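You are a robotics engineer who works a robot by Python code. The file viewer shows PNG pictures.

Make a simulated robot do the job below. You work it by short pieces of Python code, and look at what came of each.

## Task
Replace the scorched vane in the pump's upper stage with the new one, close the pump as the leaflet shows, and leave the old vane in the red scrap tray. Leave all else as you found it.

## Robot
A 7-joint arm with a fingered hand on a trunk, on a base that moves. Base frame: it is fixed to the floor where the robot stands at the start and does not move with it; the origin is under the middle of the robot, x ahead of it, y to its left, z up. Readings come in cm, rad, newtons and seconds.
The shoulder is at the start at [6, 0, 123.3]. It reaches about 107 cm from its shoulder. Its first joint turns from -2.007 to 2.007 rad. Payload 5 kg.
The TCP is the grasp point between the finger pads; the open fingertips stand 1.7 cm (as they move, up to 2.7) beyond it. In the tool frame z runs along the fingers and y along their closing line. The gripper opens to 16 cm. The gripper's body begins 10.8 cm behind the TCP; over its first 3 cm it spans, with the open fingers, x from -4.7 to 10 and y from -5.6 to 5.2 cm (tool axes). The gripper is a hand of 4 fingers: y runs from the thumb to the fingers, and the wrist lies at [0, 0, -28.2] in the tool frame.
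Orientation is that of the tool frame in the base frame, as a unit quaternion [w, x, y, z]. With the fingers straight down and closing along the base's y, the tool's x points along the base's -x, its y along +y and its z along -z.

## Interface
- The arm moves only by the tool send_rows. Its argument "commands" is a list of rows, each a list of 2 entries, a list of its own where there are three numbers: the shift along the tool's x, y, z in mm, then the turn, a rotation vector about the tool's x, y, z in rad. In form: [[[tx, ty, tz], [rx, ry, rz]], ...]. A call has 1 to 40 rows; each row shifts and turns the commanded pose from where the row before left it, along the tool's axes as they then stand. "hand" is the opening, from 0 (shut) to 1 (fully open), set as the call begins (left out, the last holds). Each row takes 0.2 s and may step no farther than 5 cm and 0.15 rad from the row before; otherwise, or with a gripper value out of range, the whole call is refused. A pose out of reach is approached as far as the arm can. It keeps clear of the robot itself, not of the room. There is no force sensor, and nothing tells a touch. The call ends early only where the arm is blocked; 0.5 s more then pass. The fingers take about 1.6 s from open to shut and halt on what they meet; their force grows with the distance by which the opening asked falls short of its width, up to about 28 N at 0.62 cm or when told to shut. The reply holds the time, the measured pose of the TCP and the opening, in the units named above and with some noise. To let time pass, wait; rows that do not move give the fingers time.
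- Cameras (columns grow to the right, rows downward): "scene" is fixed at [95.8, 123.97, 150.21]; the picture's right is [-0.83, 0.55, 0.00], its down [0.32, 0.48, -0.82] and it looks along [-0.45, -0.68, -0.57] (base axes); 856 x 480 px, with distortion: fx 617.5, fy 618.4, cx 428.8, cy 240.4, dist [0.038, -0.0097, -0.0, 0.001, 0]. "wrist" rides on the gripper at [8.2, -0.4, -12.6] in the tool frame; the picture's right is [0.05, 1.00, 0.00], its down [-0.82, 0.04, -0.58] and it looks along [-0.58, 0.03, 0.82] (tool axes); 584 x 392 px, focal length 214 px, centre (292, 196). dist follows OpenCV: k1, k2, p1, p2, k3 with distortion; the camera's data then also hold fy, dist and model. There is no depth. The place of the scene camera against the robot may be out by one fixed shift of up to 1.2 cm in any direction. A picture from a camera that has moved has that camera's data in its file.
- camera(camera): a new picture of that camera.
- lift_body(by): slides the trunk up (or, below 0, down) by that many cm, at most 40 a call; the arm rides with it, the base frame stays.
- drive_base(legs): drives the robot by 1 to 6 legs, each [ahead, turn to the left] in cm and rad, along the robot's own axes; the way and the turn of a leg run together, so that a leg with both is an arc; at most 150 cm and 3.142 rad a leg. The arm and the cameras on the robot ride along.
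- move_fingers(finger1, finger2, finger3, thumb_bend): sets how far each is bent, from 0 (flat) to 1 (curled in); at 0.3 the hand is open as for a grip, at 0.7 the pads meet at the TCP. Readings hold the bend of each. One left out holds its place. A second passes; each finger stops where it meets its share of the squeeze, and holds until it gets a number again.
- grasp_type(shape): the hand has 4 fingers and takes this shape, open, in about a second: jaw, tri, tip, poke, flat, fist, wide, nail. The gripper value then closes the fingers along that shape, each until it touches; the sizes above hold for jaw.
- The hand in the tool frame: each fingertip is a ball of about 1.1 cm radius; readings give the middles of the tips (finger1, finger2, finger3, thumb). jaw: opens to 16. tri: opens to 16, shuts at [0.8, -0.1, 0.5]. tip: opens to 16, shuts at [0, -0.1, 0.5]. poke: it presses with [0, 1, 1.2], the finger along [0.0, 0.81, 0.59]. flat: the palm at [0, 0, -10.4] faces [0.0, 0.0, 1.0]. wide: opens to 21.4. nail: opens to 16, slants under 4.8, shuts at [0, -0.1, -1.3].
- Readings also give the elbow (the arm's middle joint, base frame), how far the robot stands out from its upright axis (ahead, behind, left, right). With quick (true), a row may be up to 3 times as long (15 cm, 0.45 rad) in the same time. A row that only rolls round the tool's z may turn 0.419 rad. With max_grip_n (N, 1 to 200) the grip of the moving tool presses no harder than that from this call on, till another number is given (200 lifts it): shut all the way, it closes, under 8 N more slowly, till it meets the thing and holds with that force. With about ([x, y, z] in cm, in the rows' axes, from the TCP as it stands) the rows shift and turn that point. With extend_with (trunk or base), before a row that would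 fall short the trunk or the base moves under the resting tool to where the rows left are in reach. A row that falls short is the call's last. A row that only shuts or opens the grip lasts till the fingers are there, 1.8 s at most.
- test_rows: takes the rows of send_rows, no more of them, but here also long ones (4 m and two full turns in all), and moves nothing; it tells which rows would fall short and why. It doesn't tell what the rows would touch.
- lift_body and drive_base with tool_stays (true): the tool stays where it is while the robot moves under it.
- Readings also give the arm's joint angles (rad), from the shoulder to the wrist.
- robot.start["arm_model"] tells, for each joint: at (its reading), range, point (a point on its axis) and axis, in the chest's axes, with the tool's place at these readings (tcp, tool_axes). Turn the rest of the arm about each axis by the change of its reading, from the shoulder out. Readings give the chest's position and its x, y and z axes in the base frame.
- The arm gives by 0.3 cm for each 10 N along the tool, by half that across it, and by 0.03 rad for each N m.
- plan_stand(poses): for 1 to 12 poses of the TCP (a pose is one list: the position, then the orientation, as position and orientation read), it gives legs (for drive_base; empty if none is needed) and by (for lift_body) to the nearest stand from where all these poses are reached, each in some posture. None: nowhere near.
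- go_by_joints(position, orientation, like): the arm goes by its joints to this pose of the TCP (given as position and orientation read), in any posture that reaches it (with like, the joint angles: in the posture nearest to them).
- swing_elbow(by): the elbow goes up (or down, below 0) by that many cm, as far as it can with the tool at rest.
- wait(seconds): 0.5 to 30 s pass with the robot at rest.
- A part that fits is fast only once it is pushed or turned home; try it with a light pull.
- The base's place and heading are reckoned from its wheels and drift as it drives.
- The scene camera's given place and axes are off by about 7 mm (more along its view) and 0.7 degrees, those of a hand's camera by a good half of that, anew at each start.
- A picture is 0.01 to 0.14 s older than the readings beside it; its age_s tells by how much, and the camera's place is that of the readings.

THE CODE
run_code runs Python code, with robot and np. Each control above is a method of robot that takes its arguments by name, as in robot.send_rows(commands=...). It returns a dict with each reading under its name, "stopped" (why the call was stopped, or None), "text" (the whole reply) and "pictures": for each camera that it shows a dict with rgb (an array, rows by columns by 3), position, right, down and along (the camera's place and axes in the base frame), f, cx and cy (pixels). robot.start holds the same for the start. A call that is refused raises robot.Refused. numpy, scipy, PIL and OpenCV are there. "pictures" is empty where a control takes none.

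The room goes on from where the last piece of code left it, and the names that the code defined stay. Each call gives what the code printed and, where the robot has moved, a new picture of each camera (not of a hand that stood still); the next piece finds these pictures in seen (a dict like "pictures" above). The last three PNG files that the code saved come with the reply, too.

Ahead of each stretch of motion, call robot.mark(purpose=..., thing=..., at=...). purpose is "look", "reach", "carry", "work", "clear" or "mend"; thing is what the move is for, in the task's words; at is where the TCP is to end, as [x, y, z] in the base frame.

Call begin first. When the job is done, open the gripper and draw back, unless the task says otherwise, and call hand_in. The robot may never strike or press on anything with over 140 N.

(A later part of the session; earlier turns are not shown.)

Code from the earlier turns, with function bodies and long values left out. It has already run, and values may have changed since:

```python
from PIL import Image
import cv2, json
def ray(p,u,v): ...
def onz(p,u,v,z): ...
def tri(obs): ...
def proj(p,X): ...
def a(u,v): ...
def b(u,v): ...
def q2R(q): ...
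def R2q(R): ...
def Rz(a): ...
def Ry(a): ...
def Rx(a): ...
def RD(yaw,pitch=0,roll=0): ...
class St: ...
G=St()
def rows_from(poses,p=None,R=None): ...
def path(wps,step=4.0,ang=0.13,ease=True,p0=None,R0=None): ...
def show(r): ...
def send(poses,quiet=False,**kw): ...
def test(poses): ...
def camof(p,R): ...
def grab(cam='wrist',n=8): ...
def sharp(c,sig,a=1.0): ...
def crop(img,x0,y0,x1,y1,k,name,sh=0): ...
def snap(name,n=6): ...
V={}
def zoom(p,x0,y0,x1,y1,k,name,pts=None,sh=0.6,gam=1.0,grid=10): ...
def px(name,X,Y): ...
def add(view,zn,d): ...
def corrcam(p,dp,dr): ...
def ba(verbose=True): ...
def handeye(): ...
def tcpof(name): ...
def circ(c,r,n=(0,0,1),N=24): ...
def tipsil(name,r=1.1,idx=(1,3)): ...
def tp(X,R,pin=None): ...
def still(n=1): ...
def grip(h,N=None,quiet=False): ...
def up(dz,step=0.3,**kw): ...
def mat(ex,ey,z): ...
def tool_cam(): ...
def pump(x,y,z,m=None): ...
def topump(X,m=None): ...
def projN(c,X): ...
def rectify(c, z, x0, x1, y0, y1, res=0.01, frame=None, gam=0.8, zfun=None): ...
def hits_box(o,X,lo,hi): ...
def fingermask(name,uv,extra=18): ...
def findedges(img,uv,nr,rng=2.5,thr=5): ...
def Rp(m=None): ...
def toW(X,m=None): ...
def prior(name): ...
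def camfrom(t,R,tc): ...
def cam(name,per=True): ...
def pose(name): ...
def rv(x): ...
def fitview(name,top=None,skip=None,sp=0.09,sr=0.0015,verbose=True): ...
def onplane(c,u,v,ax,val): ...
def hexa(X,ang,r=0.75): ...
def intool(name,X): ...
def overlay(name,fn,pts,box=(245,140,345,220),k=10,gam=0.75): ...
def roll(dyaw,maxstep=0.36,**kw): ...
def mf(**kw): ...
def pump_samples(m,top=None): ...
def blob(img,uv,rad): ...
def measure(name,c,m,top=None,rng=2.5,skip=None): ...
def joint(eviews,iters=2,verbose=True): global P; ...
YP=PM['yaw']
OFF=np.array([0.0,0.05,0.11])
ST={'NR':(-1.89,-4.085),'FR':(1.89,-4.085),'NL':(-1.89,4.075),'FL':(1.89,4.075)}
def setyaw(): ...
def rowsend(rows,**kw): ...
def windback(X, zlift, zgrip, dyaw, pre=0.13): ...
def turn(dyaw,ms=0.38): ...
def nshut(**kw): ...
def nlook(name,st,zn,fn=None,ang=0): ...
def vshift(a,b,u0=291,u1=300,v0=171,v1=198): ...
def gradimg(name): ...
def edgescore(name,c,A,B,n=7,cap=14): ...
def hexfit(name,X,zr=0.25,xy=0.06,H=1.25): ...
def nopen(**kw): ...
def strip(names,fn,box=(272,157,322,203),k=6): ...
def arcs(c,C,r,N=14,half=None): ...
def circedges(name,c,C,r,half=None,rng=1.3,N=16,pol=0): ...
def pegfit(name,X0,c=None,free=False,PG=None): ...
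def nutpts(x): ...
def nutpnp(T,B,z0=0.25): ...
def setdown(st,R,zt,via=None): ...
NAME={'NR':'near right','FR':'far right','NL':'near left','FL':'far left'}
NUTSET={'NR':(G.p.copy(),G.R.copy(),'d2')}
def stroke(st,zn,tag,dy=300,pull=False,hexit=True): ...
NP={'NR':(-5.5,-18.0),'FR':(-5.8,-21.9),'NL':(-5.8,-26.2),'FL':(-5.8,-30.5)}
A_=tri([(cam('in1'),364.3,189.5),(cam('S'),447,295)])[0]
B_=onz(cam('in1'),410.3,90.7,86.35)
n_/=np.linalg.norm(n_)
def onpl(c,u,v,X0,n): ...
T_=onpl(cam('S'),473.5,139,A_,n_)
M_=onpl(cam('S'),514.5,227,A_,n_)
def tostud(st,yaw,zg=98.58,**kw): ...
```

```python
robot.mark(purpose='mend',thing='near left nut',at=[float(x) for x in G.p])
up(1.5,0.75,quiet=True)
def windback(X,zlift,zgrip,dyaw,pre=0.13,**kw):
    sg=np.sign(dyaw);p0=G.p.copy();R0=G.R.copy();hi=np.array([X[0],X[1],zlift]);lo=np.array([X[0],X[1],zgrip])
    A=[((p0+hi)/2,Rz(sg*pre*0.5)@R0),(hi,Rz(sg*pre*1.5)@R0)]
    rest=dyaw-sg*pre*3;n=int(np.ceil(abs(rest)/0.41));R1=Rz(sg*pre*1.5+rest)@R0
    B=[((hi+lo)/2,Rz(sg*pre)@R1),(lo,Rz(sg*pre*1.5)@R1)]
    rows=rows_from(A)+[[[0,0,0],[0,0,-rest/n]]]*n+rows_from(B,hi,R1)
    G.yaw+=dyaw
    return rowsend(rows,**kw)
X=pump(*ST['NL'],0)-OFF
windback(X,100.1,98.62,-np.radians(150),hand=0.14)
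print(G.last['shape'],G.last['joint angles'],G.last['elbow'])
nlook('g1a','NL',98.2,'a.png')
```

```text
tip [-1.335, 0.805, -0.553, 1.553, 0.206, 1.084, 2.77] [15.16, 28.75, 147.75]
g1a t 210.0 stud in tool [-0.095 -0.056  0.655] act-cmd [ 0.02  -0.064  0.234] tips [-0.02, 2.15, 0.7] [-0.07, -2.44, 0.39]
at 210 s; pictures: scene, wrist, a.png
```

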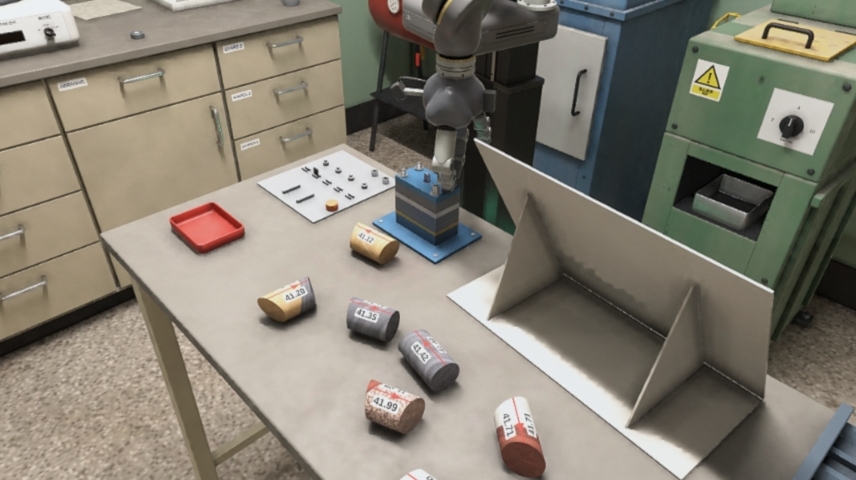

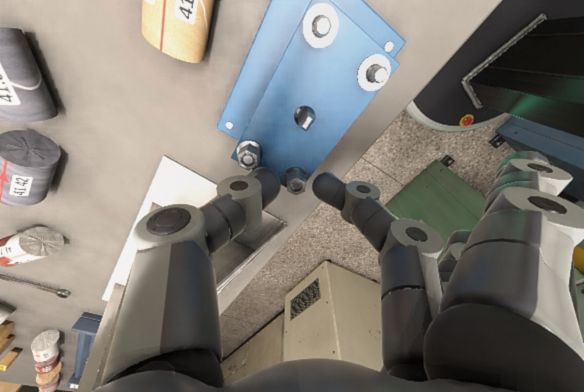

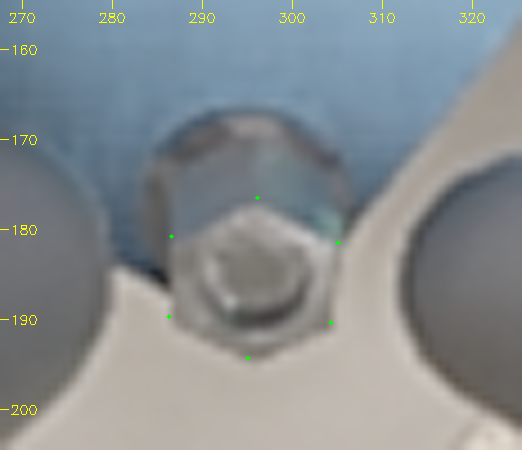

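```python
robot.mark(purpose='work',thing='near left nut',at=[float(x) for x in G.p])
send([(G.p+G.R@np.array([-0.06,0,0.16]),G.R)],quiet=True)
grip(0.0,18,quiet=True)
nlook('g1b','NL',98.2,'a.png')
r=mf(finger1=0,finger3=0);print(r['fingertips'],r['bend'])
turn(np.radians(30),0.3)
nlook('g1c','NL',98.2,'b.png')
```

```text
g1b t 211.9 stud in tool [0.103 0.004 0.548] act-cmd [-0.025  0.083  0.288] tips [-0.04, 1.32, 0.64] [-0.01, -1.39, 0.43]
[[2.97, 12.65, -1.65], [0.0, 1.05, 0.47], [-3.02, 12.75, -1.8], [0.08, -1.3, 0.37]] [0.0, 0.7, 0.0, 0.69]
g1c t 214.2 stud in tool [-0.087 -0.056  0.582] act-cmd [ 0.101 -0.081  0.322] tips [-0.06, 1.16, 0.61] [0.08, -1.3, 0.37]
at 214 s; pictures: scene, wrist, a.png, b.png
```

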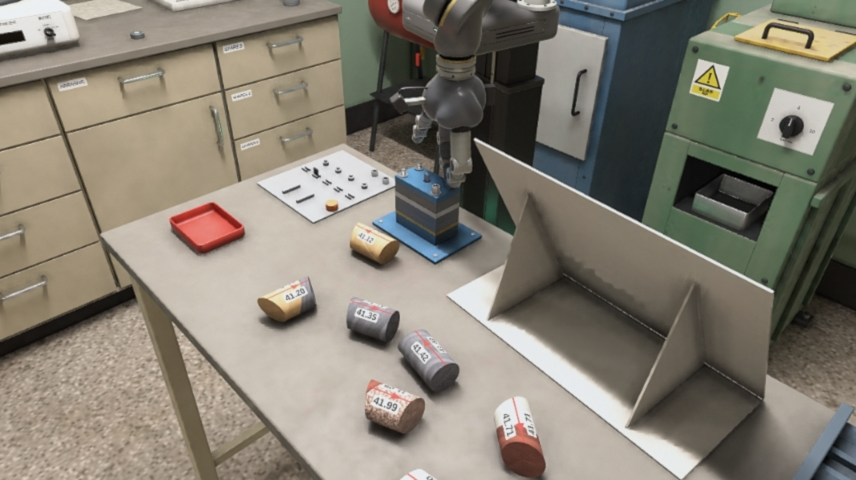

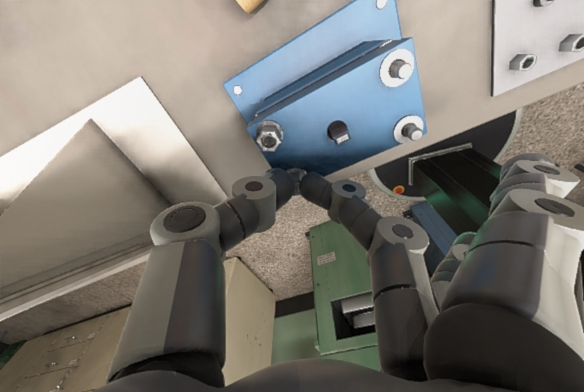

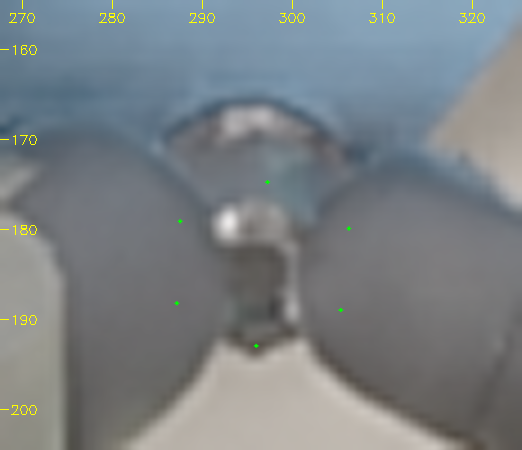

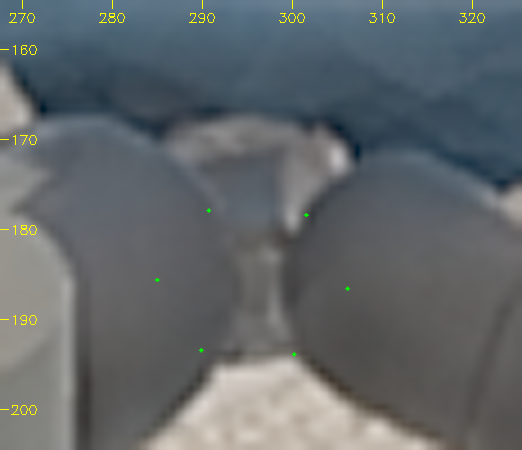

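```python
turn(np.radians(60),0.3)
nlook('g1d','NL',98.22,'a.png');print(G.last['position'],G.p)
turn(np.radians(90),0.36)
nlook('g1e','NL',98.26,'b.png');print(G.last['position'],G.p)
```

```text
g1d t 215.5 stud in tool [0.128 0.063 0.354] act-cmd [-0.1   -0.032  0.114] tips [-0.06, 1.16, 0.61] [-0.07, -1.4, 0.36]
[41.07, 50.0, 98.65] [41.266 49.925 98.46 ]
g1e t 217.0 stud in tool [ 0.452 -0.017  0.416] act-cmd [ 0.341 -0.328  0.22 ] tips [-0.06, 1.16, 0.61] [0.0, -1.31, 0.3]
[41.61, 49.71, 98.62] [41.266 49.925 98.46 ]
at 217 s; pictures: scene, wrist, a.png, b.png
```

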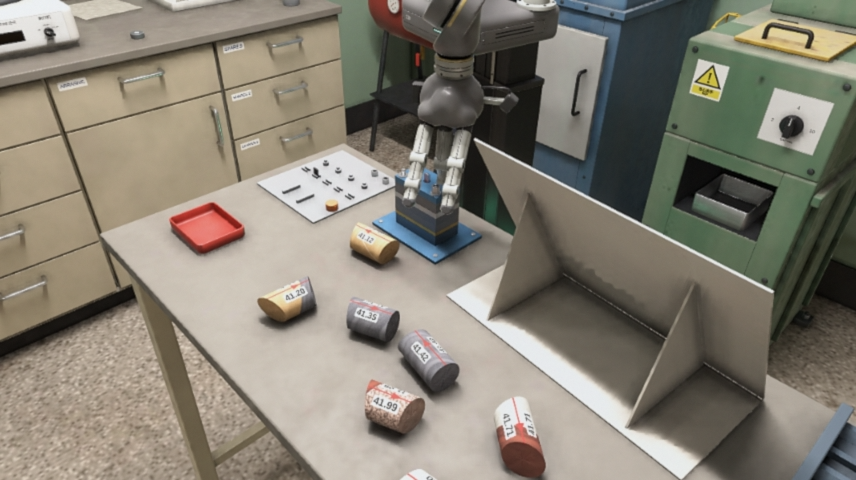

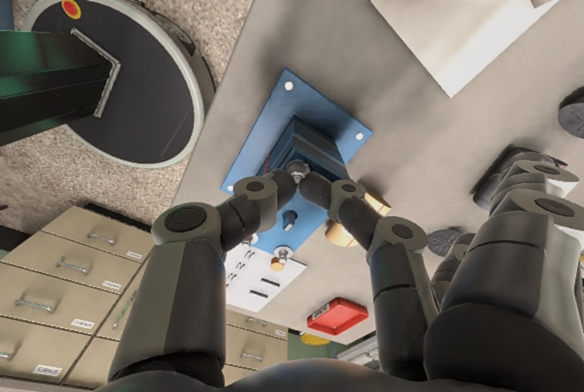

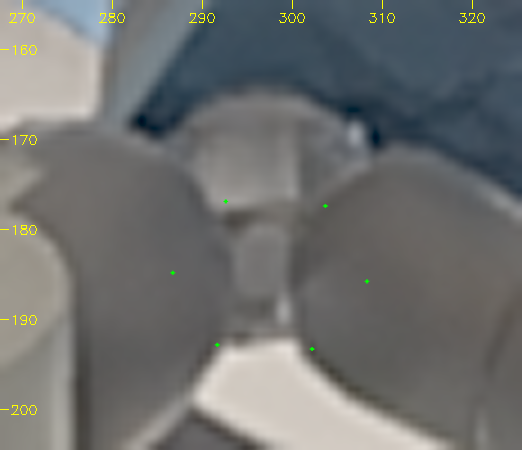

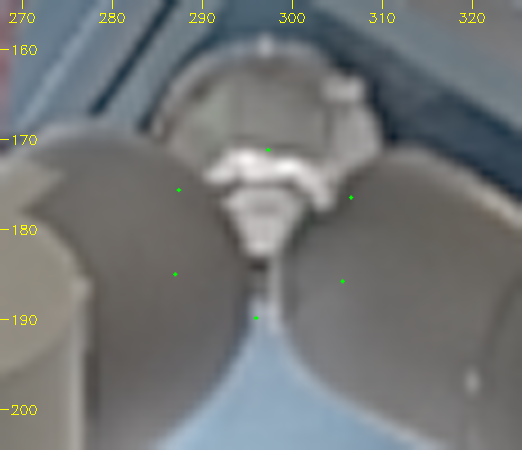

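```python
nopen()
nlook('g1f','NL',98.2,'b.png');print(hexfit('g1f',pump(*ST['NL'],98.25),0.15))
windback(X,100.0,98.58,-np.radians(180))
nlook('g2a','NL',98.2,'a.png');print(hexfit('g2a',pump(*ST['NL'],98.25),0.15),G.last['position'],G.p)
zoom(V['g2a'],228,135,318,205,10,'c.png',gam=0.6)
```

```text
g1f t 218.1 stud in tool [-0.015  0.054  0.426] act-cmd [-0.012 -0.02   0.166] tips [0.04, 2.19, 0.57] [0.05, -2.5, 0.42]
[ 4.766 21.    98.15   0.     0.   ]
g2a t 222.5 stud in tool [-0.104 -0.146  0.645] act-cmd [-0.046 -0.133  0.262] tips [-0.04, 2.34, 0.53] [0.05, -2.5, 0.42]
[ 3.661 18.    98.25  -0.06  -0.06 ] [41.36, 49.95, 98.8] [41.305 49.879 98.58 ]
at 222 s; pictures: scene, wrist, b.png, a.png, c.png
```

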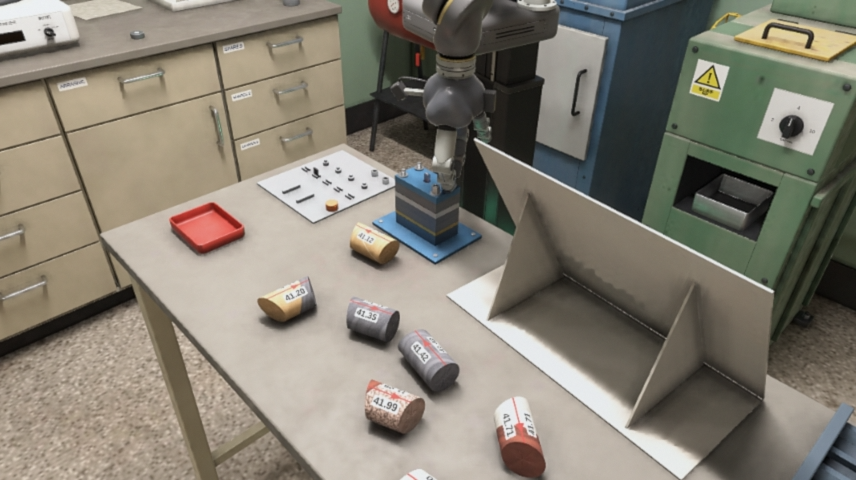

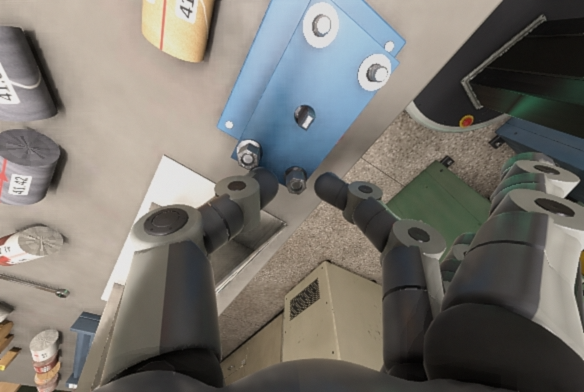

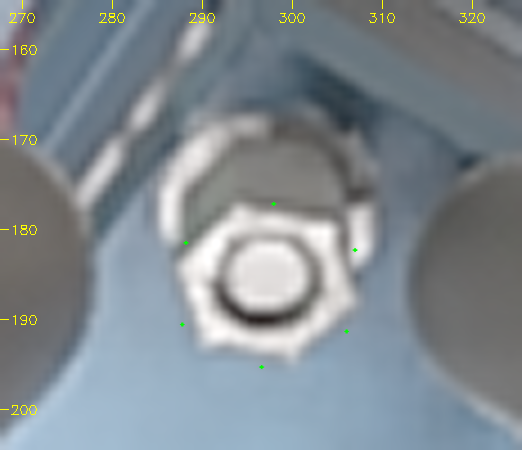

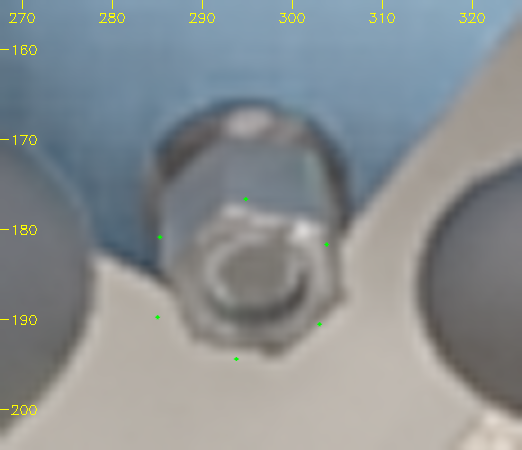

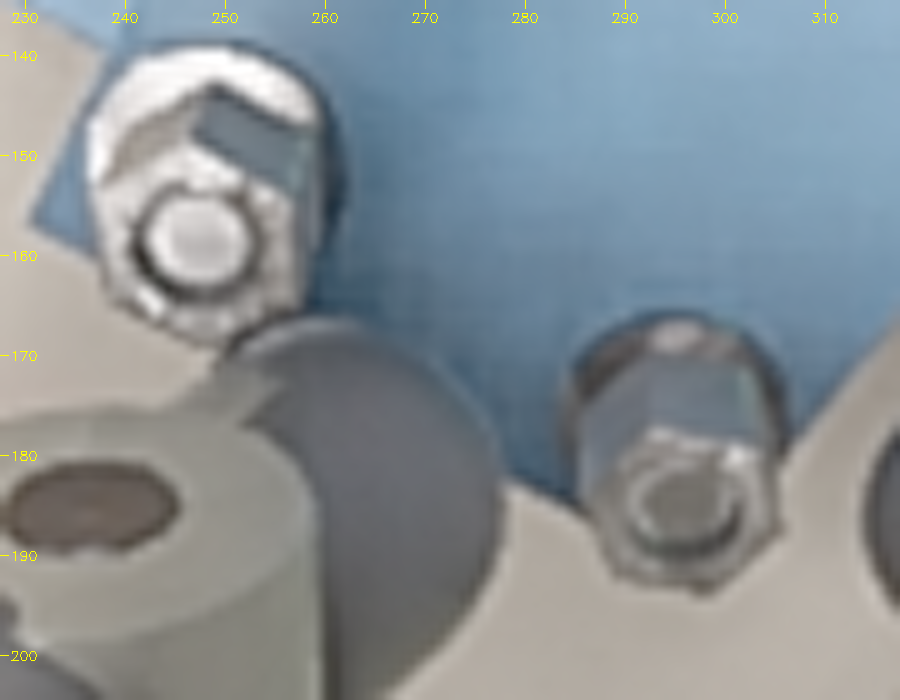

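```python
y1=G.yaw+np.radians(20);pn=G.p+np.array([0.02,0.08,-0.15])
send([((G.p*(3-i)+pn*i)/3,RD(G.yaw+(y1-G.yaw)*i/3)) for i in(1,2,3)],quiet=True);G.yaw=y1
nlook('g2b','NL',98.2)
grip(0.0,30,quiet=True);print(G.last['gripper_width'])
nlook('g2c','NL',98.2,'a.png',np.radians(20))
turn(np.radians(25),0.07)
nlook('g2d','NL',98.2,'b.png',np.radians(45));print(G.last['fingertips'],G.last['gripper_width'])
```

```text
g2b t 223.5 stud in tool [-0.065 -0.056  0.504] act-cmd [ 0.008 -0.113  0.273] tips [-0.01, 2.44, 0.72] [0.05, -2.5, 0.42]
1.84
g2c t 224.2 stud in tool [ 0.107 -0.005  0.453] act-cmd [-0.114  0.018  0.224] tips [0.02, 2.32, 0.59] [-0.03, -1.88, 0.45]
g2d t 226.2 stud in tool [0.136 0.147 0.351] act-cmd [-0.141  0.126  0.122] tips [0.05, 1.37, 0.42] [0.01, -1.27, 0.19]
[[2.97, 9.8, 0.38], [0.05, 1.37, 0.42], [-3.01, 10.01, 0.35], [0.01, -1.27, 0.19]] 1.27
at 226 s; pictures: scene, wrist, a.png, b.png
```

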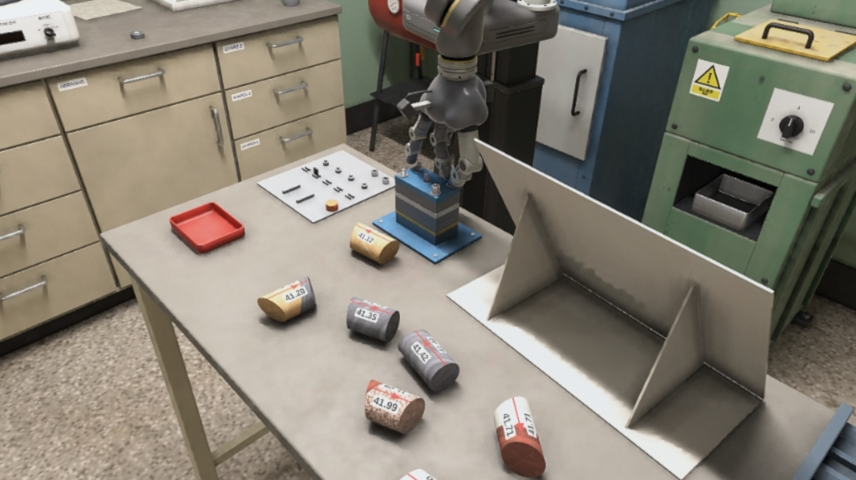

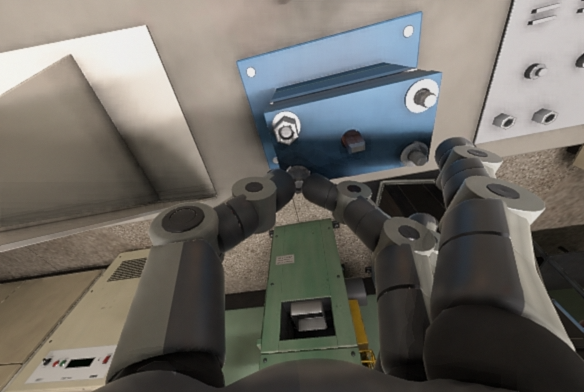

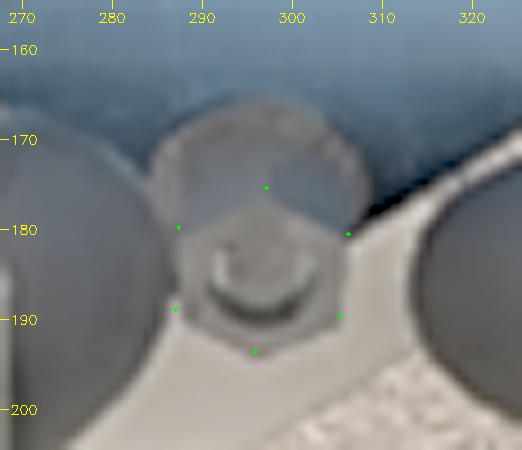

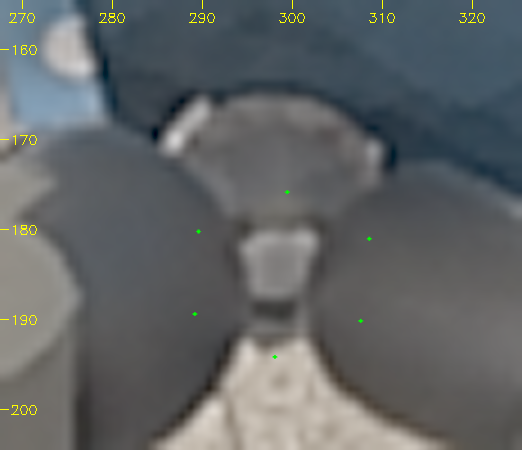

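```python
def zc(name,fn,box=(280,160,314,200),k=16):
    src=V[name]['rgbf'];x0,y0,x1,y1=box
    c=cv2.resize(src[y0:y1,x0:x1],None,fx=k,fy=k,interpolation=cv2.INTER_CUBIC);c=np.log(np.clip(c,2,255))
    m=c[8*k:20*k,11*k:23*k];lo,hi=m.mean()-3*m.std(),m.mean()+3*m.std()
    return (255*np.clip((c-lo)/(hi-lo),0,1)).astype(np.uint8)
r=mf(finger1=0,finger3=0)
turn(np.radians(30),0.07)
nlook('g2e','NL',98.2);snap('g2e',16)
Image.fromarray(np.hstack([zc('g2d',0),zc('g2e',0)])).save('a.png')
```

```text
g2e t 229.3 stud in tool [0.144 0.135 0.361] act-cmd [-0.206  0.03   0.132] tips [0.05, 1.37, 0.42] [0.01, -1.27, 0.19]
at 229 s; pictures: scene, wrist, a.png
```

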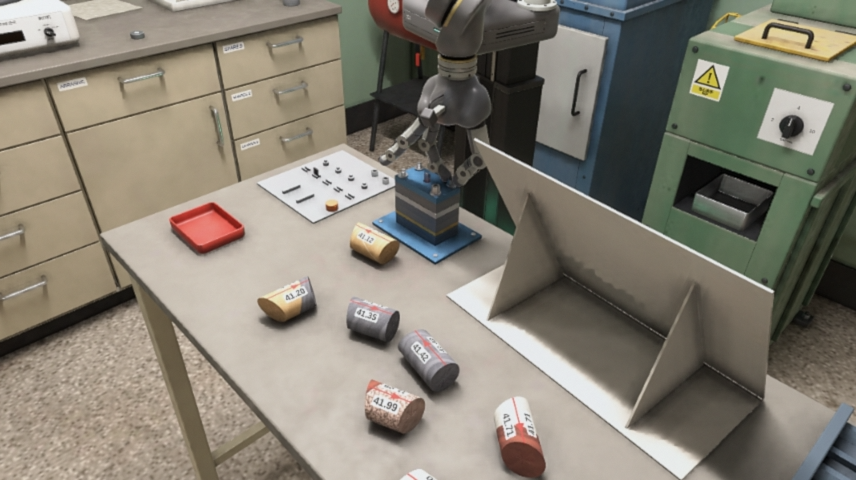

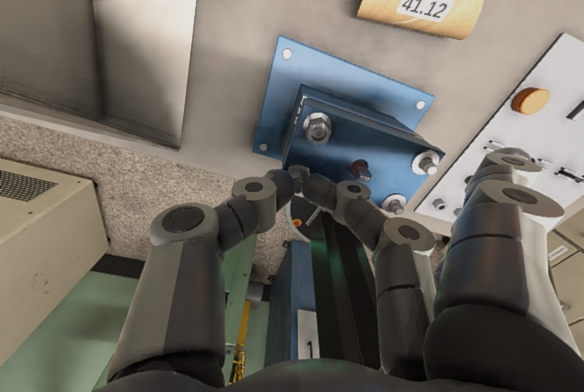

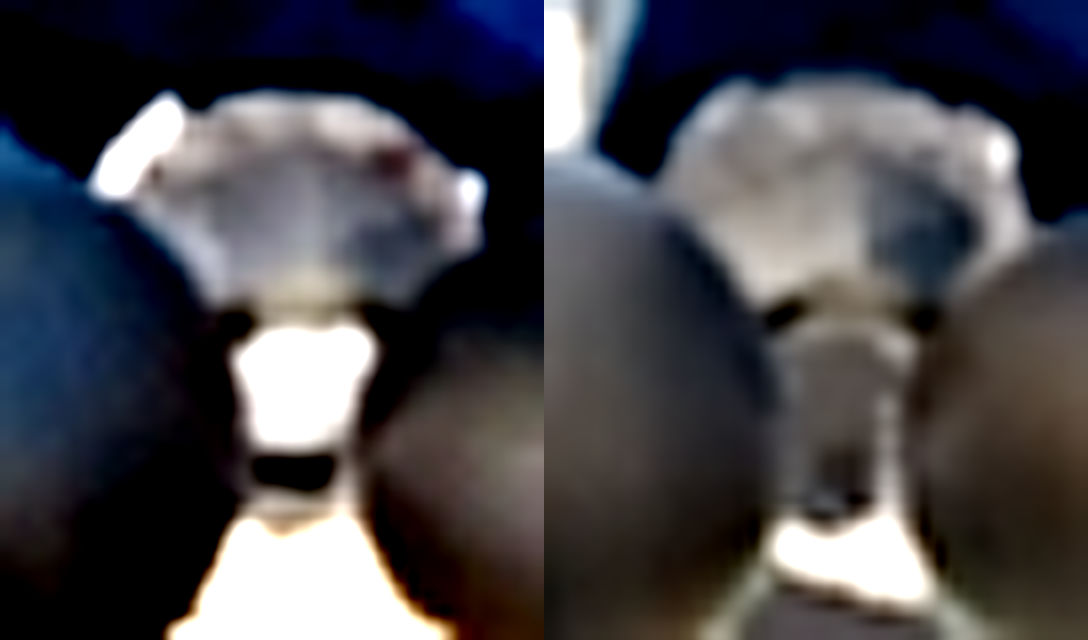

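```python
send([(G.p+[0,0,0.2],G.R)],quiet=True,max_grip_n=10)
turn(np.radians(105),0.3)
nlook('g2f','NL',98.25)
def stroke(st,zn,tag,dy=300,pull=False,zmin=98.66,dz=0.2,ms=0.36,sgn=1):
    X=pump(*ST[st],0)-OFF
    nopen()
    windback(X,max(100.0,zn+0.9),max(zmin,zn+dz),-np.radians(dy)*sgn)
    nlook(tag+'a',st,zn);h=hexfit(tag+'a',pump(*ST[st],zn));print('  hex',h,'zn',round(zn,2))
    d=intool(tag+'a',pump(*ST[st],zn))
    if np.hypot(d[0],d[1])>0.35: raise RuntimeError('off centre')
    nshut()
    turn(np.radians(dy)*sgn,ms)
    zn+=0.125*dy/360*sgn;sh=None
    nlook(tag+'b',st,zn)
    if pull:
        up(0.35,0.35,quiet=True)
        nlook(tag+'c',st,zn);sh=vshift(tag+'b',tag+'c');print('  shift',sh,'zn',zn)
    return zn,sh
OFF=np.array([0.0,0.0,0.16])
zn=98.27;names=[]
for i in (3,4,5):
    zn,sh=stroke('NL',zn,'g%d'%i,180);names+=['g%da'%i,'g%db'%i]
strip(names,'a.png')
```

```text
g2f t 231.9 stud in tool [0.109 0.052 0.553] act-cmd [ 0.008 -0.148  0.173] tips [0.05, 1.35, 0.41] [-0.06, -1.35, 0.28]
g3a t 235.7 stud in tool [-0.149 -0.091  0.631] act-cmd [ 0.026 -0.181  0.239] tips [0.01, 2.29, 0.66] [0.05, -2.37, 0.41]
  hex [ 3.792  0.    98.27  -0.06  -0.06 ] zn 98.27
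g3b t 239.3 stud in tool [-0.037 -0.032  0.51 ] act-cmd [-0.002  0.046  0.183] tips [0.02, 1.32, 0.73] [0.0, -1.49, 0.41]
g4a t 243.2 stud in tool [-0.192 -0.137  0.488] act-cmd [ 0.019 -0.243  0.156] tips [0.03, 2.33, 0.73] [0.01, -2.35, 0.39]
  hex [ 3.785 -6.    98.332 -0.06  -0.06 ] zn 98.33
g4b t 246.9 stud in tool [ 0.01  -0.02   0.363] act-cmd [0.021 0.006 0.099] tips [-0.02, 1.23, 0.67] [-0.08, -1.51, 0.46]
g5a t 250.7 stud in tool [-0.069 -0.131  0.489] act-cmd [-0.057 -0.144  0.222] tips [0.05, 2.14, 0.59] [-0.01, -2.41, 0.43]
  hex [ 3.658 -6.    98.395 -0.06  -0.06 ] zn 98.39
g5b t 254.4 stud in tool [ 0.019 -0.02   0.295] act-cmd [ 0.027 -0.002  0.092] tips [-0.04, 1.16, 0.7] [0.04, -1.41, 0.43]
at 254 s; pictures: scene, wrist, a.png
```

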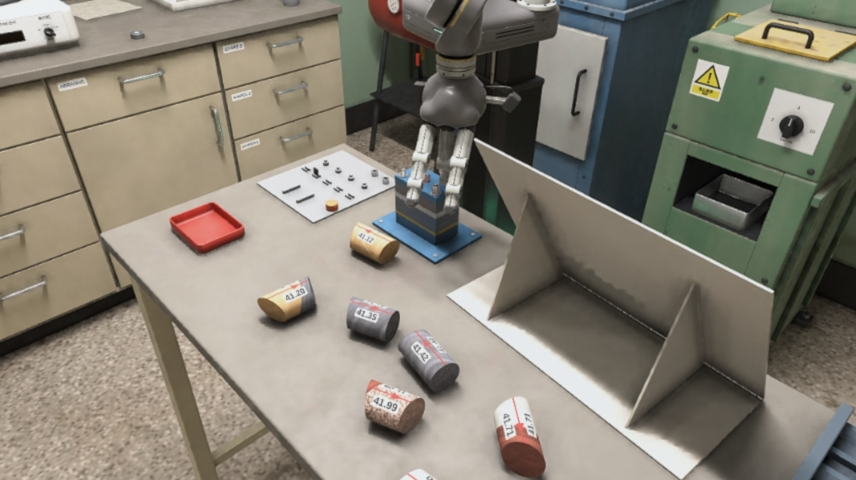

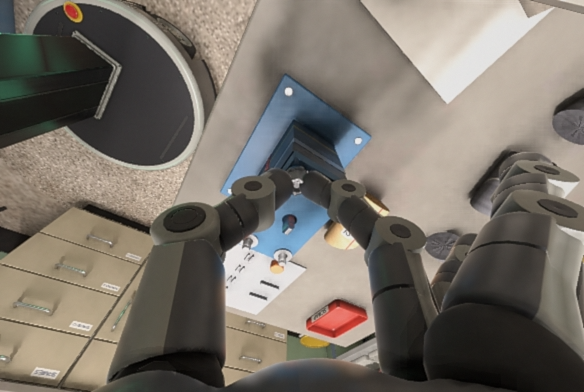

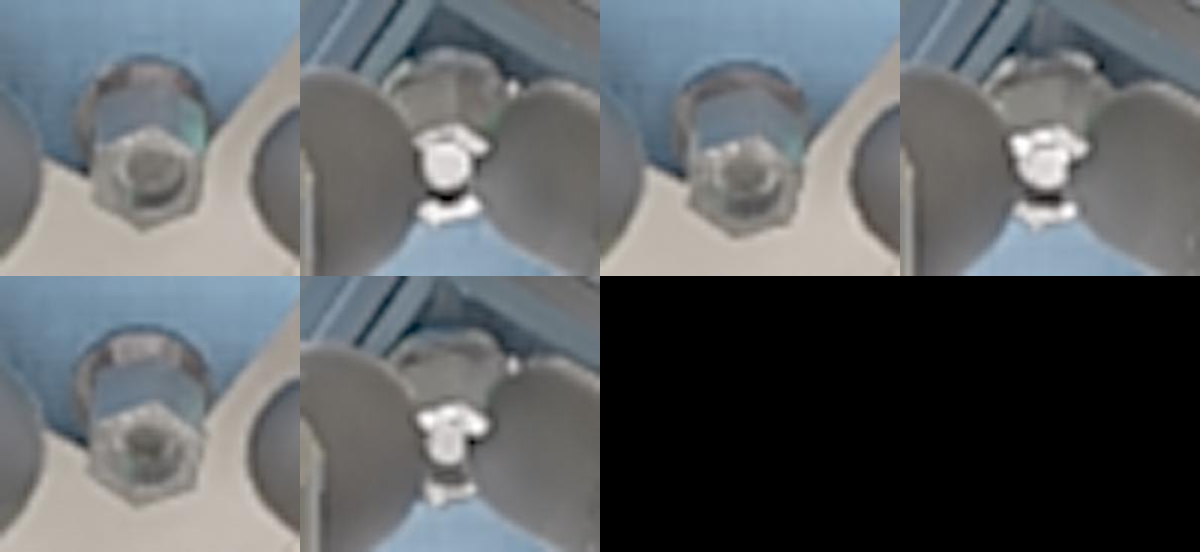

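```python
OFF=np.array([0.0,-0.06,0.16])
names=[]
for i in range(6,14):
    zn,sh=stroke('NL',zn,'g%d'%i,180,pull=i>=11);names+=['g%da'%i]+(['g%db'%i,'g%dc'%i] if i>=11 else [])
    if sh is not None and (sh[1]>-0.9 or sh[0]<0.6): break
strip(names,'a.png')
```

```text
g6a t 258.2 stud in tool [-0.051 -0.096  0.465] act-cmd [-0.041 -0.168  0.261] tips [-0.02, 2.21, 0.57] [0.05, -2.44, 0.4]
  hex [ 3.825 -9.    98.557  0.    -0.06 ] zn 98.46
g6b t 261.9 stud in tool [-0.025  0.027  0.246] act-cmd [-0.038 -0.059  0.106] tips [0.01, 1.27, 0.73] [-0.1, -1.41, 0.46]
g7a t 265.8 stud in tool [-0.111 -0.114  0.456] act-cmd [-0.016 -0.224  0.254] tips [-0.07, 2.16, 0.57] [-0.06, -2.48, 0.37]
  hex [ 3.768 -6.    98.62   0.    -0.06 ] zn 98.52
g7b t 269.5 stud in tool [-0.063  0.122  0.323] act-cmd [-0.134 -0.092  0.186] tips [-0.04, 1.48, 0.78] [0.12, -1.53, 0.46]
g8a t 273.3 stud in tool [-0.111 -0.149  0.351] act-cmd [-0.042 -0.246  0.148] tips [-0.03, 2.22, 0.72] [-0.02, -2.5, 0.4]
  hex [ 3.941  0.    98.632  0.    -0.06 ] zn 98.58
g8b t 277.0 stud in tool [-0.067  0.137  0.241] act-cmd [-0.148 -0.098  0.103] tips [0.03, 1.77, 0.81] [0.11, -1.48, 0.42]
g9a t 280.7 stud in tool [-0.081 -0.123  0.398] act-cmd [-0.041 -0.206  0.196] tips [0.0, 2.28, 0.68] [-0.03, -2.43, 0.35]
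  hex [ 3.889 -3.    98.645 -0.06  -0.06 ] zn 98.64
g9b t 284.4 stud in tool [-0.081  0.156  0.277] act-cmd [-0.171 -0.099  0.139] tips [0.03, 1.73, 0.73] [-0.03, -1.45, 0.41]
g10a t 288.3 stud in tool [-0.036 -0.06   0.41 ] act-cmd [-0.023 -0.132  0.209] tips [-0.05, 2.29, 0.62] [0.02, -2.47, 0.34]
  hex [ 3.777 -9.    98.707 -0.06  -0.06 ] zn 98.71
g10b t 292.0 stud in tool [-0.045  0.15   0.288] act-cmd [-0.143 -0.123  0.151] tips [0.04, 1.73, 0.81] [-0.01, -1.42, 0.44]
g11a t 295.8 stud in tool [-0.029 -0.058  0.354] act-cmd [-0.027 -0.125  0.153] tips [-0.02, 2.28, 0.54] [0.04, -2.5, 0.44]
  hex [ 4.062  6.    98.77  -0.06  -0.06 ] zn 98.77
g11b t 299.6 stud in tool [-0.031  0.187  0.234] act-cmd [-0.162 -0.158  0.097] tips [0.05, 1.78, 0.93] [0.03, -1.4, 0.42]
g11c t 300.1 stud in tool [-0.034  0.185  0.395] act-cmd [-0.162 -0.154 -0.092] tips [0.05, 1.78, 0.93] [0.03, -1.4, 0.42]
  shift [ 0.77 -0.4  -0.5 ] zn 98.8325
at 300 s; pictures: scene, wrist, a.png
```

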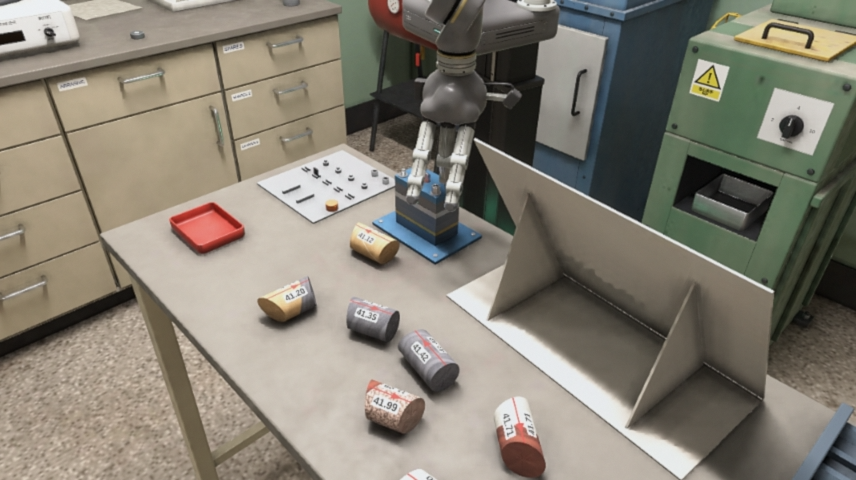

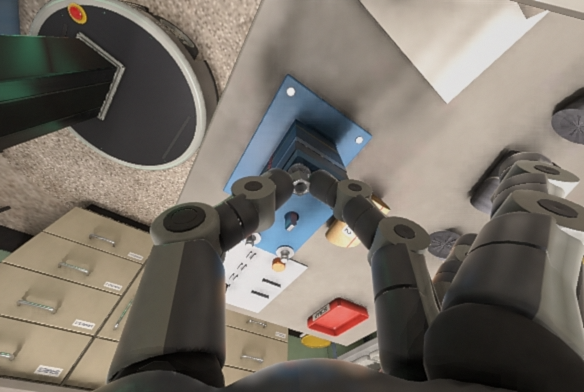

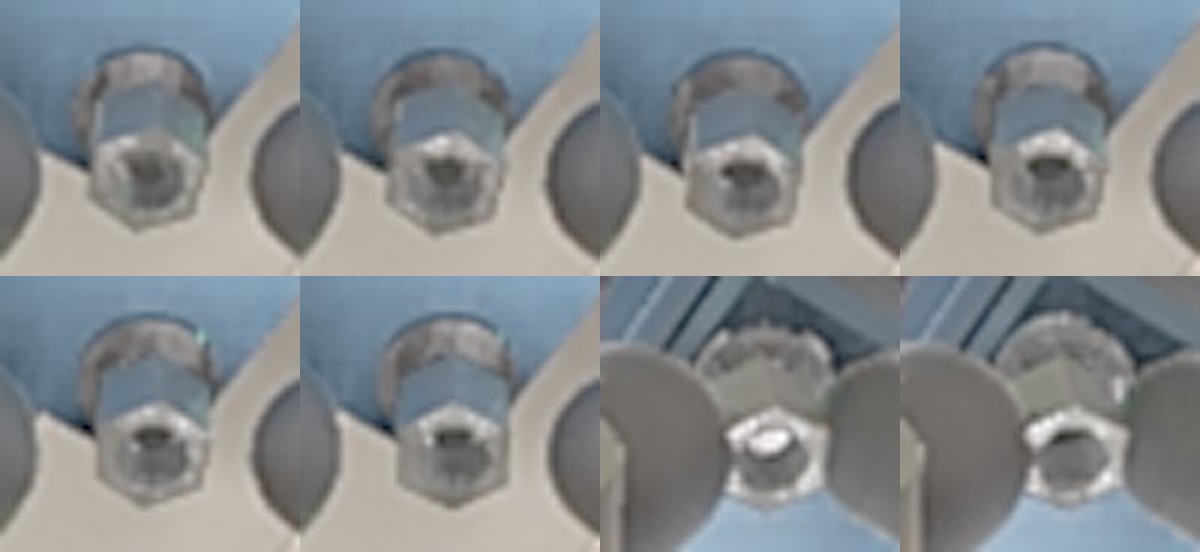

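```python
robot.mark(purpose='carry',thing='near left nut',at=[float(x) for x in pump(*NP['NL'],88.4)])
send([(G.p+[-0.15,-0.08,0.15],G.R),(G.p+[-0.15,-0.08,0.45],G.R)],quiet=True)
nlook('g11d','NL',98.85);print(vshift('g11c','g11d'))
strip(['g11c','g11d'],'a.png',k=10)
```

```text
g11d t 301.1 stud in tool [-0.078  0.094  1.032] act-cmd [0.03  0.015 0.113] tips [0.06, 1.57, 0.83] [0.0, -1.58, 0.39]
[ 0.77 -0.5  -2.  ]
at 301 s; pictures: scene, wrist, a.png
```

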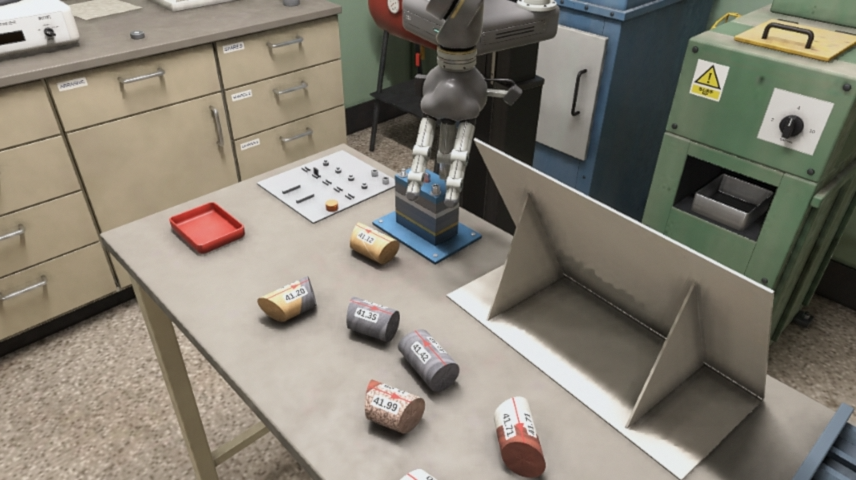

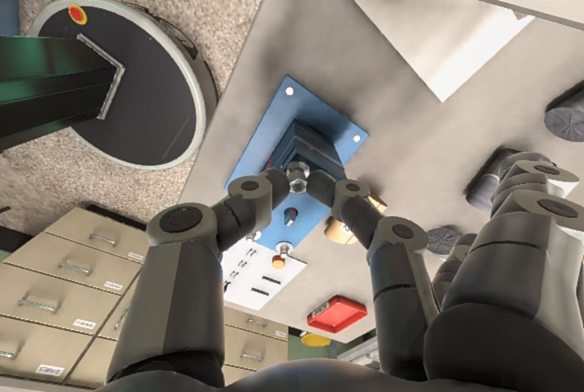

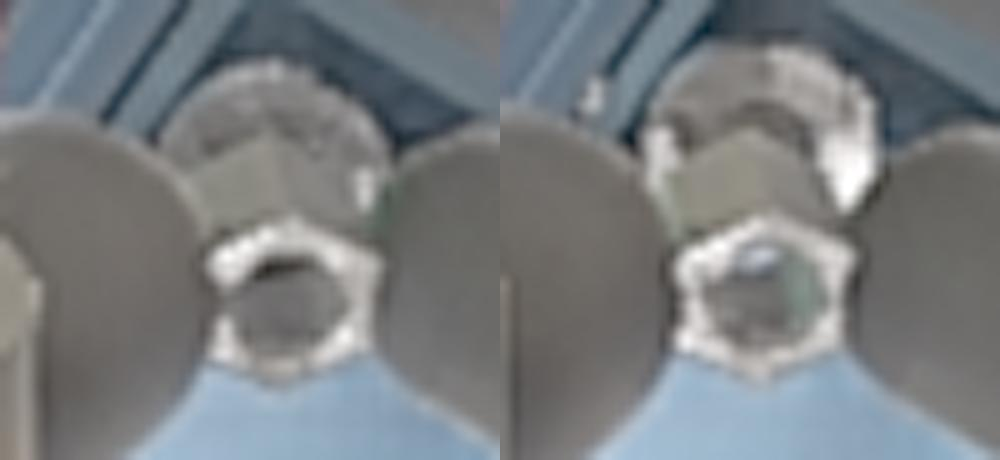

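```python
OFF=np.array([0.0,0.05,0.11])
def setdown(st,R,zt,vias):
    X=pump(*NP[st],zt)-OFF
    pl=path([(G.p+[0,0,1.6],G.R)],step=0.8)
    pl+=path([(v,R) for v in vias]+[(X+[0,0.3,4],R),(X+[0,0,1.0],R)],step=3.3,ang=0.145,p0=pl[-1][0])
    pl+=[(X+[0,0,0.45],R),(X+[0,0,0.15],R),(X,R)]
    send(pl)
    robot.mark(purpose='clear',thing=NAME[st]+' nut',at=[float(x) for x in G.p+[0,0,3]])
    r=mf(finger2=0.63,thumb_bend=0.645);show(r)
    snap('d'+st);zoom(V['d'+st],252,150,342,240,8,'a.png',gam=0.7);NUTSET[st]=(G.p.copy(),G.R.copy(),'d'+st)
R=RD(G.yaw)@Rx(np.radians(3))
setdown('NL',R,88.52,[pump(-3.5,-6,102),pump(-5.2,-19,99.5)])
```

```text
t 305.0 pos [42.84, 19.33, 88.59] cmd [42.76  19.387 88.41 ] w 13.12 stopped None q [-0.342, 0.632, 0.162, 2.168, -0.38, 0.473, -0.105]
 rot err [-0.006  0.005 -0.004] tips [[3.04, 12.56, -1.6], [0.02, 1.6, 0.8], [-2.95, 12.78, -1.77], [0.01, -1.57, 0.47]] chest [-0.15, 0.04, 123.29]
t 306.3 pos [42.79, 19.3, 88.54] cmd [42.76  19.387 88.41 ] w 14.06 stopped None q [-0.344, 0.634, 0.162, 2.168, -0.38, 0.475, -0.105]
 rot err [-0.003  0.006 -0.004] tips [[3.04, 12.56, -1.6], [-0.03, 1.92, 0.85], [-2.95, 12.78, -1.77], [0.06, -2.61, 0.49]] chest [-0.15, 0.04, 123.29]
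at 306 s; pictures: scene, wrist, a.png
```

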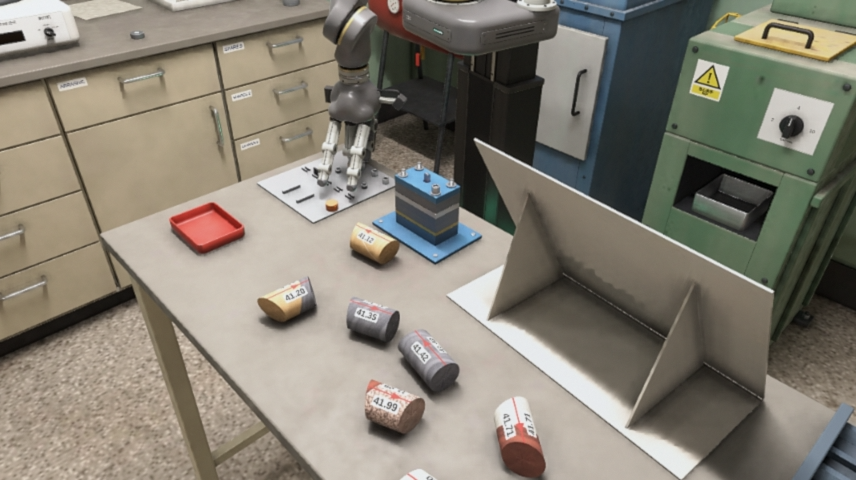

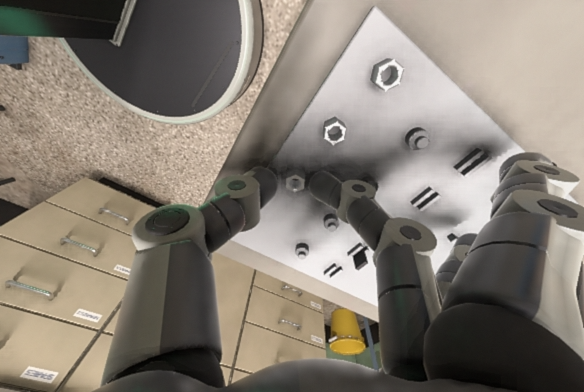

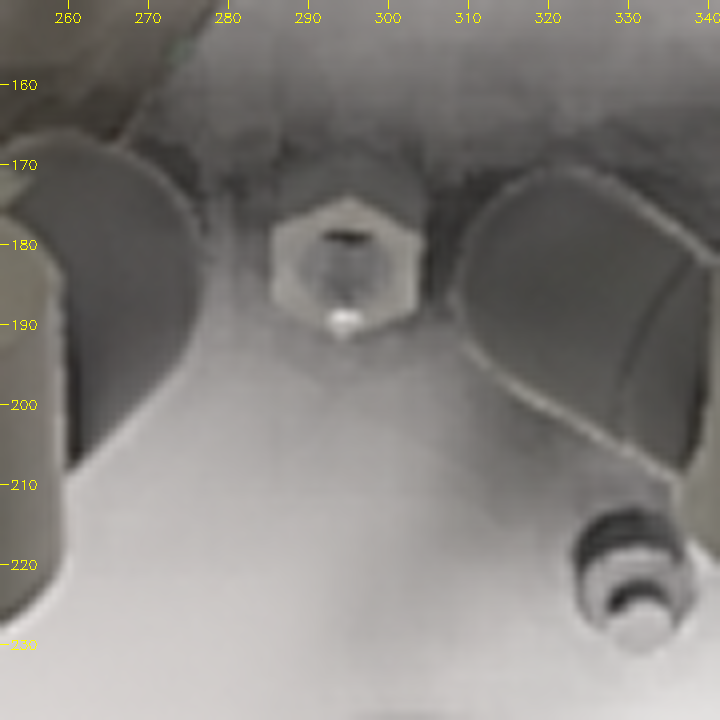

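```python
OFF=np.array([0.0,-0.02,0.17])
tostud('FL',YP-np.radians(120),zg=98.62,hand=0.13)
nlook('h0a','FL',98.2,'a.png')
```

```text
h0a t 310.7 stud in tool [-0.05  -0.023  0.558] act-cmd [0.04  0.018 0.138] tips [-0.01, 2.08, 0.65] [0.01, -2.32, 0.33]
at 311 s; pictures: scene, wrist, a.png
```

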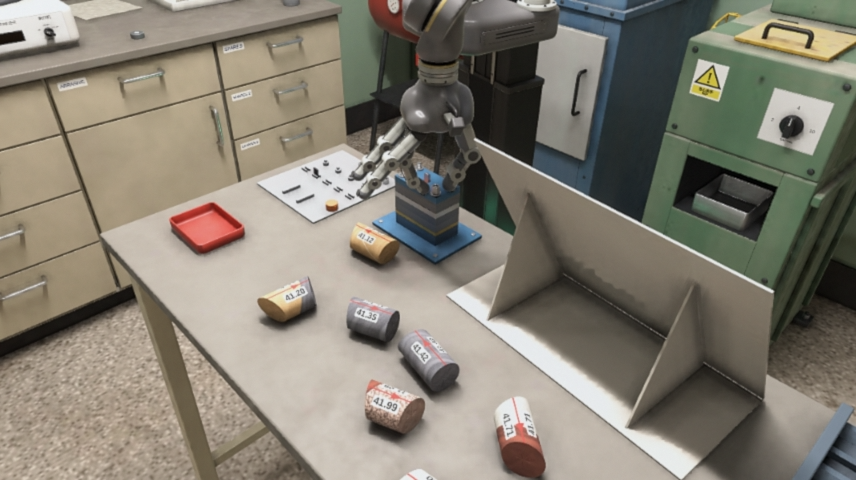

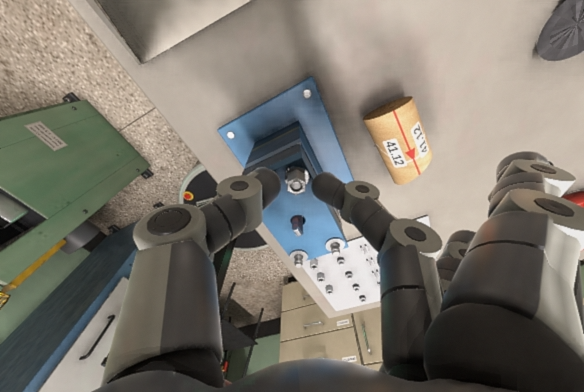

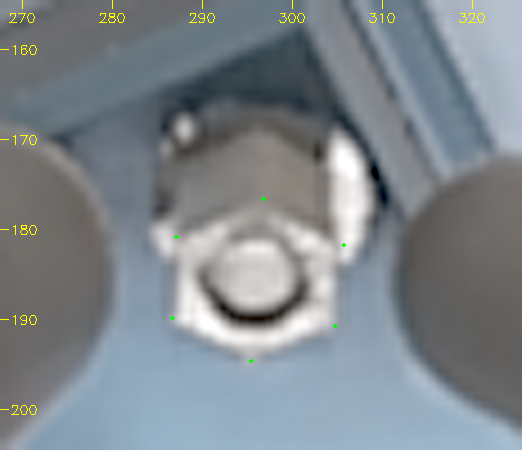

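```python
robot.mark(purpose='work',thing='far left nut',at=[float(x) for x in G.p])
grip(0.0,30,quiet=True);print(G.last['gripper_width'])
nlook('h0b','FL',98.2)
turn(np.radians(30),0.08)
nlook('h0c','FL',98.2)
turn(np.radians(30),0.08)
nlook('h0d','FL',98.2);print(G.last['gripper_width'])
strip(['h0b','h0c','h0d'],'a.png',k=8)
```

```text
0.88
h0b t 312.0 stud in tool [-0.049 -0.023  0.526] act-cmd [0.039 0.016 0.106] tips [-0.03, 1.4, 0.66] [-0.07, -1.57, 0.27]
h0c t 314.0 stud in tool [-0.038 -0.036  0.563] act-cmd [0.03  0.021 0.143] tips [-0.03, 1.4, 0.66] [-0.07, -1.57, 0.27]
h0d t 316.1 stud in tool [-0.033 -0.075  0.6  ] act-cmd [0.036 0.054 0.18 ] tips [-0.03, 1.4, 0.66] [-0.07, -1.57, 0.27]
0.87
at 316 s; pictures: scene, wrist, a.png
```

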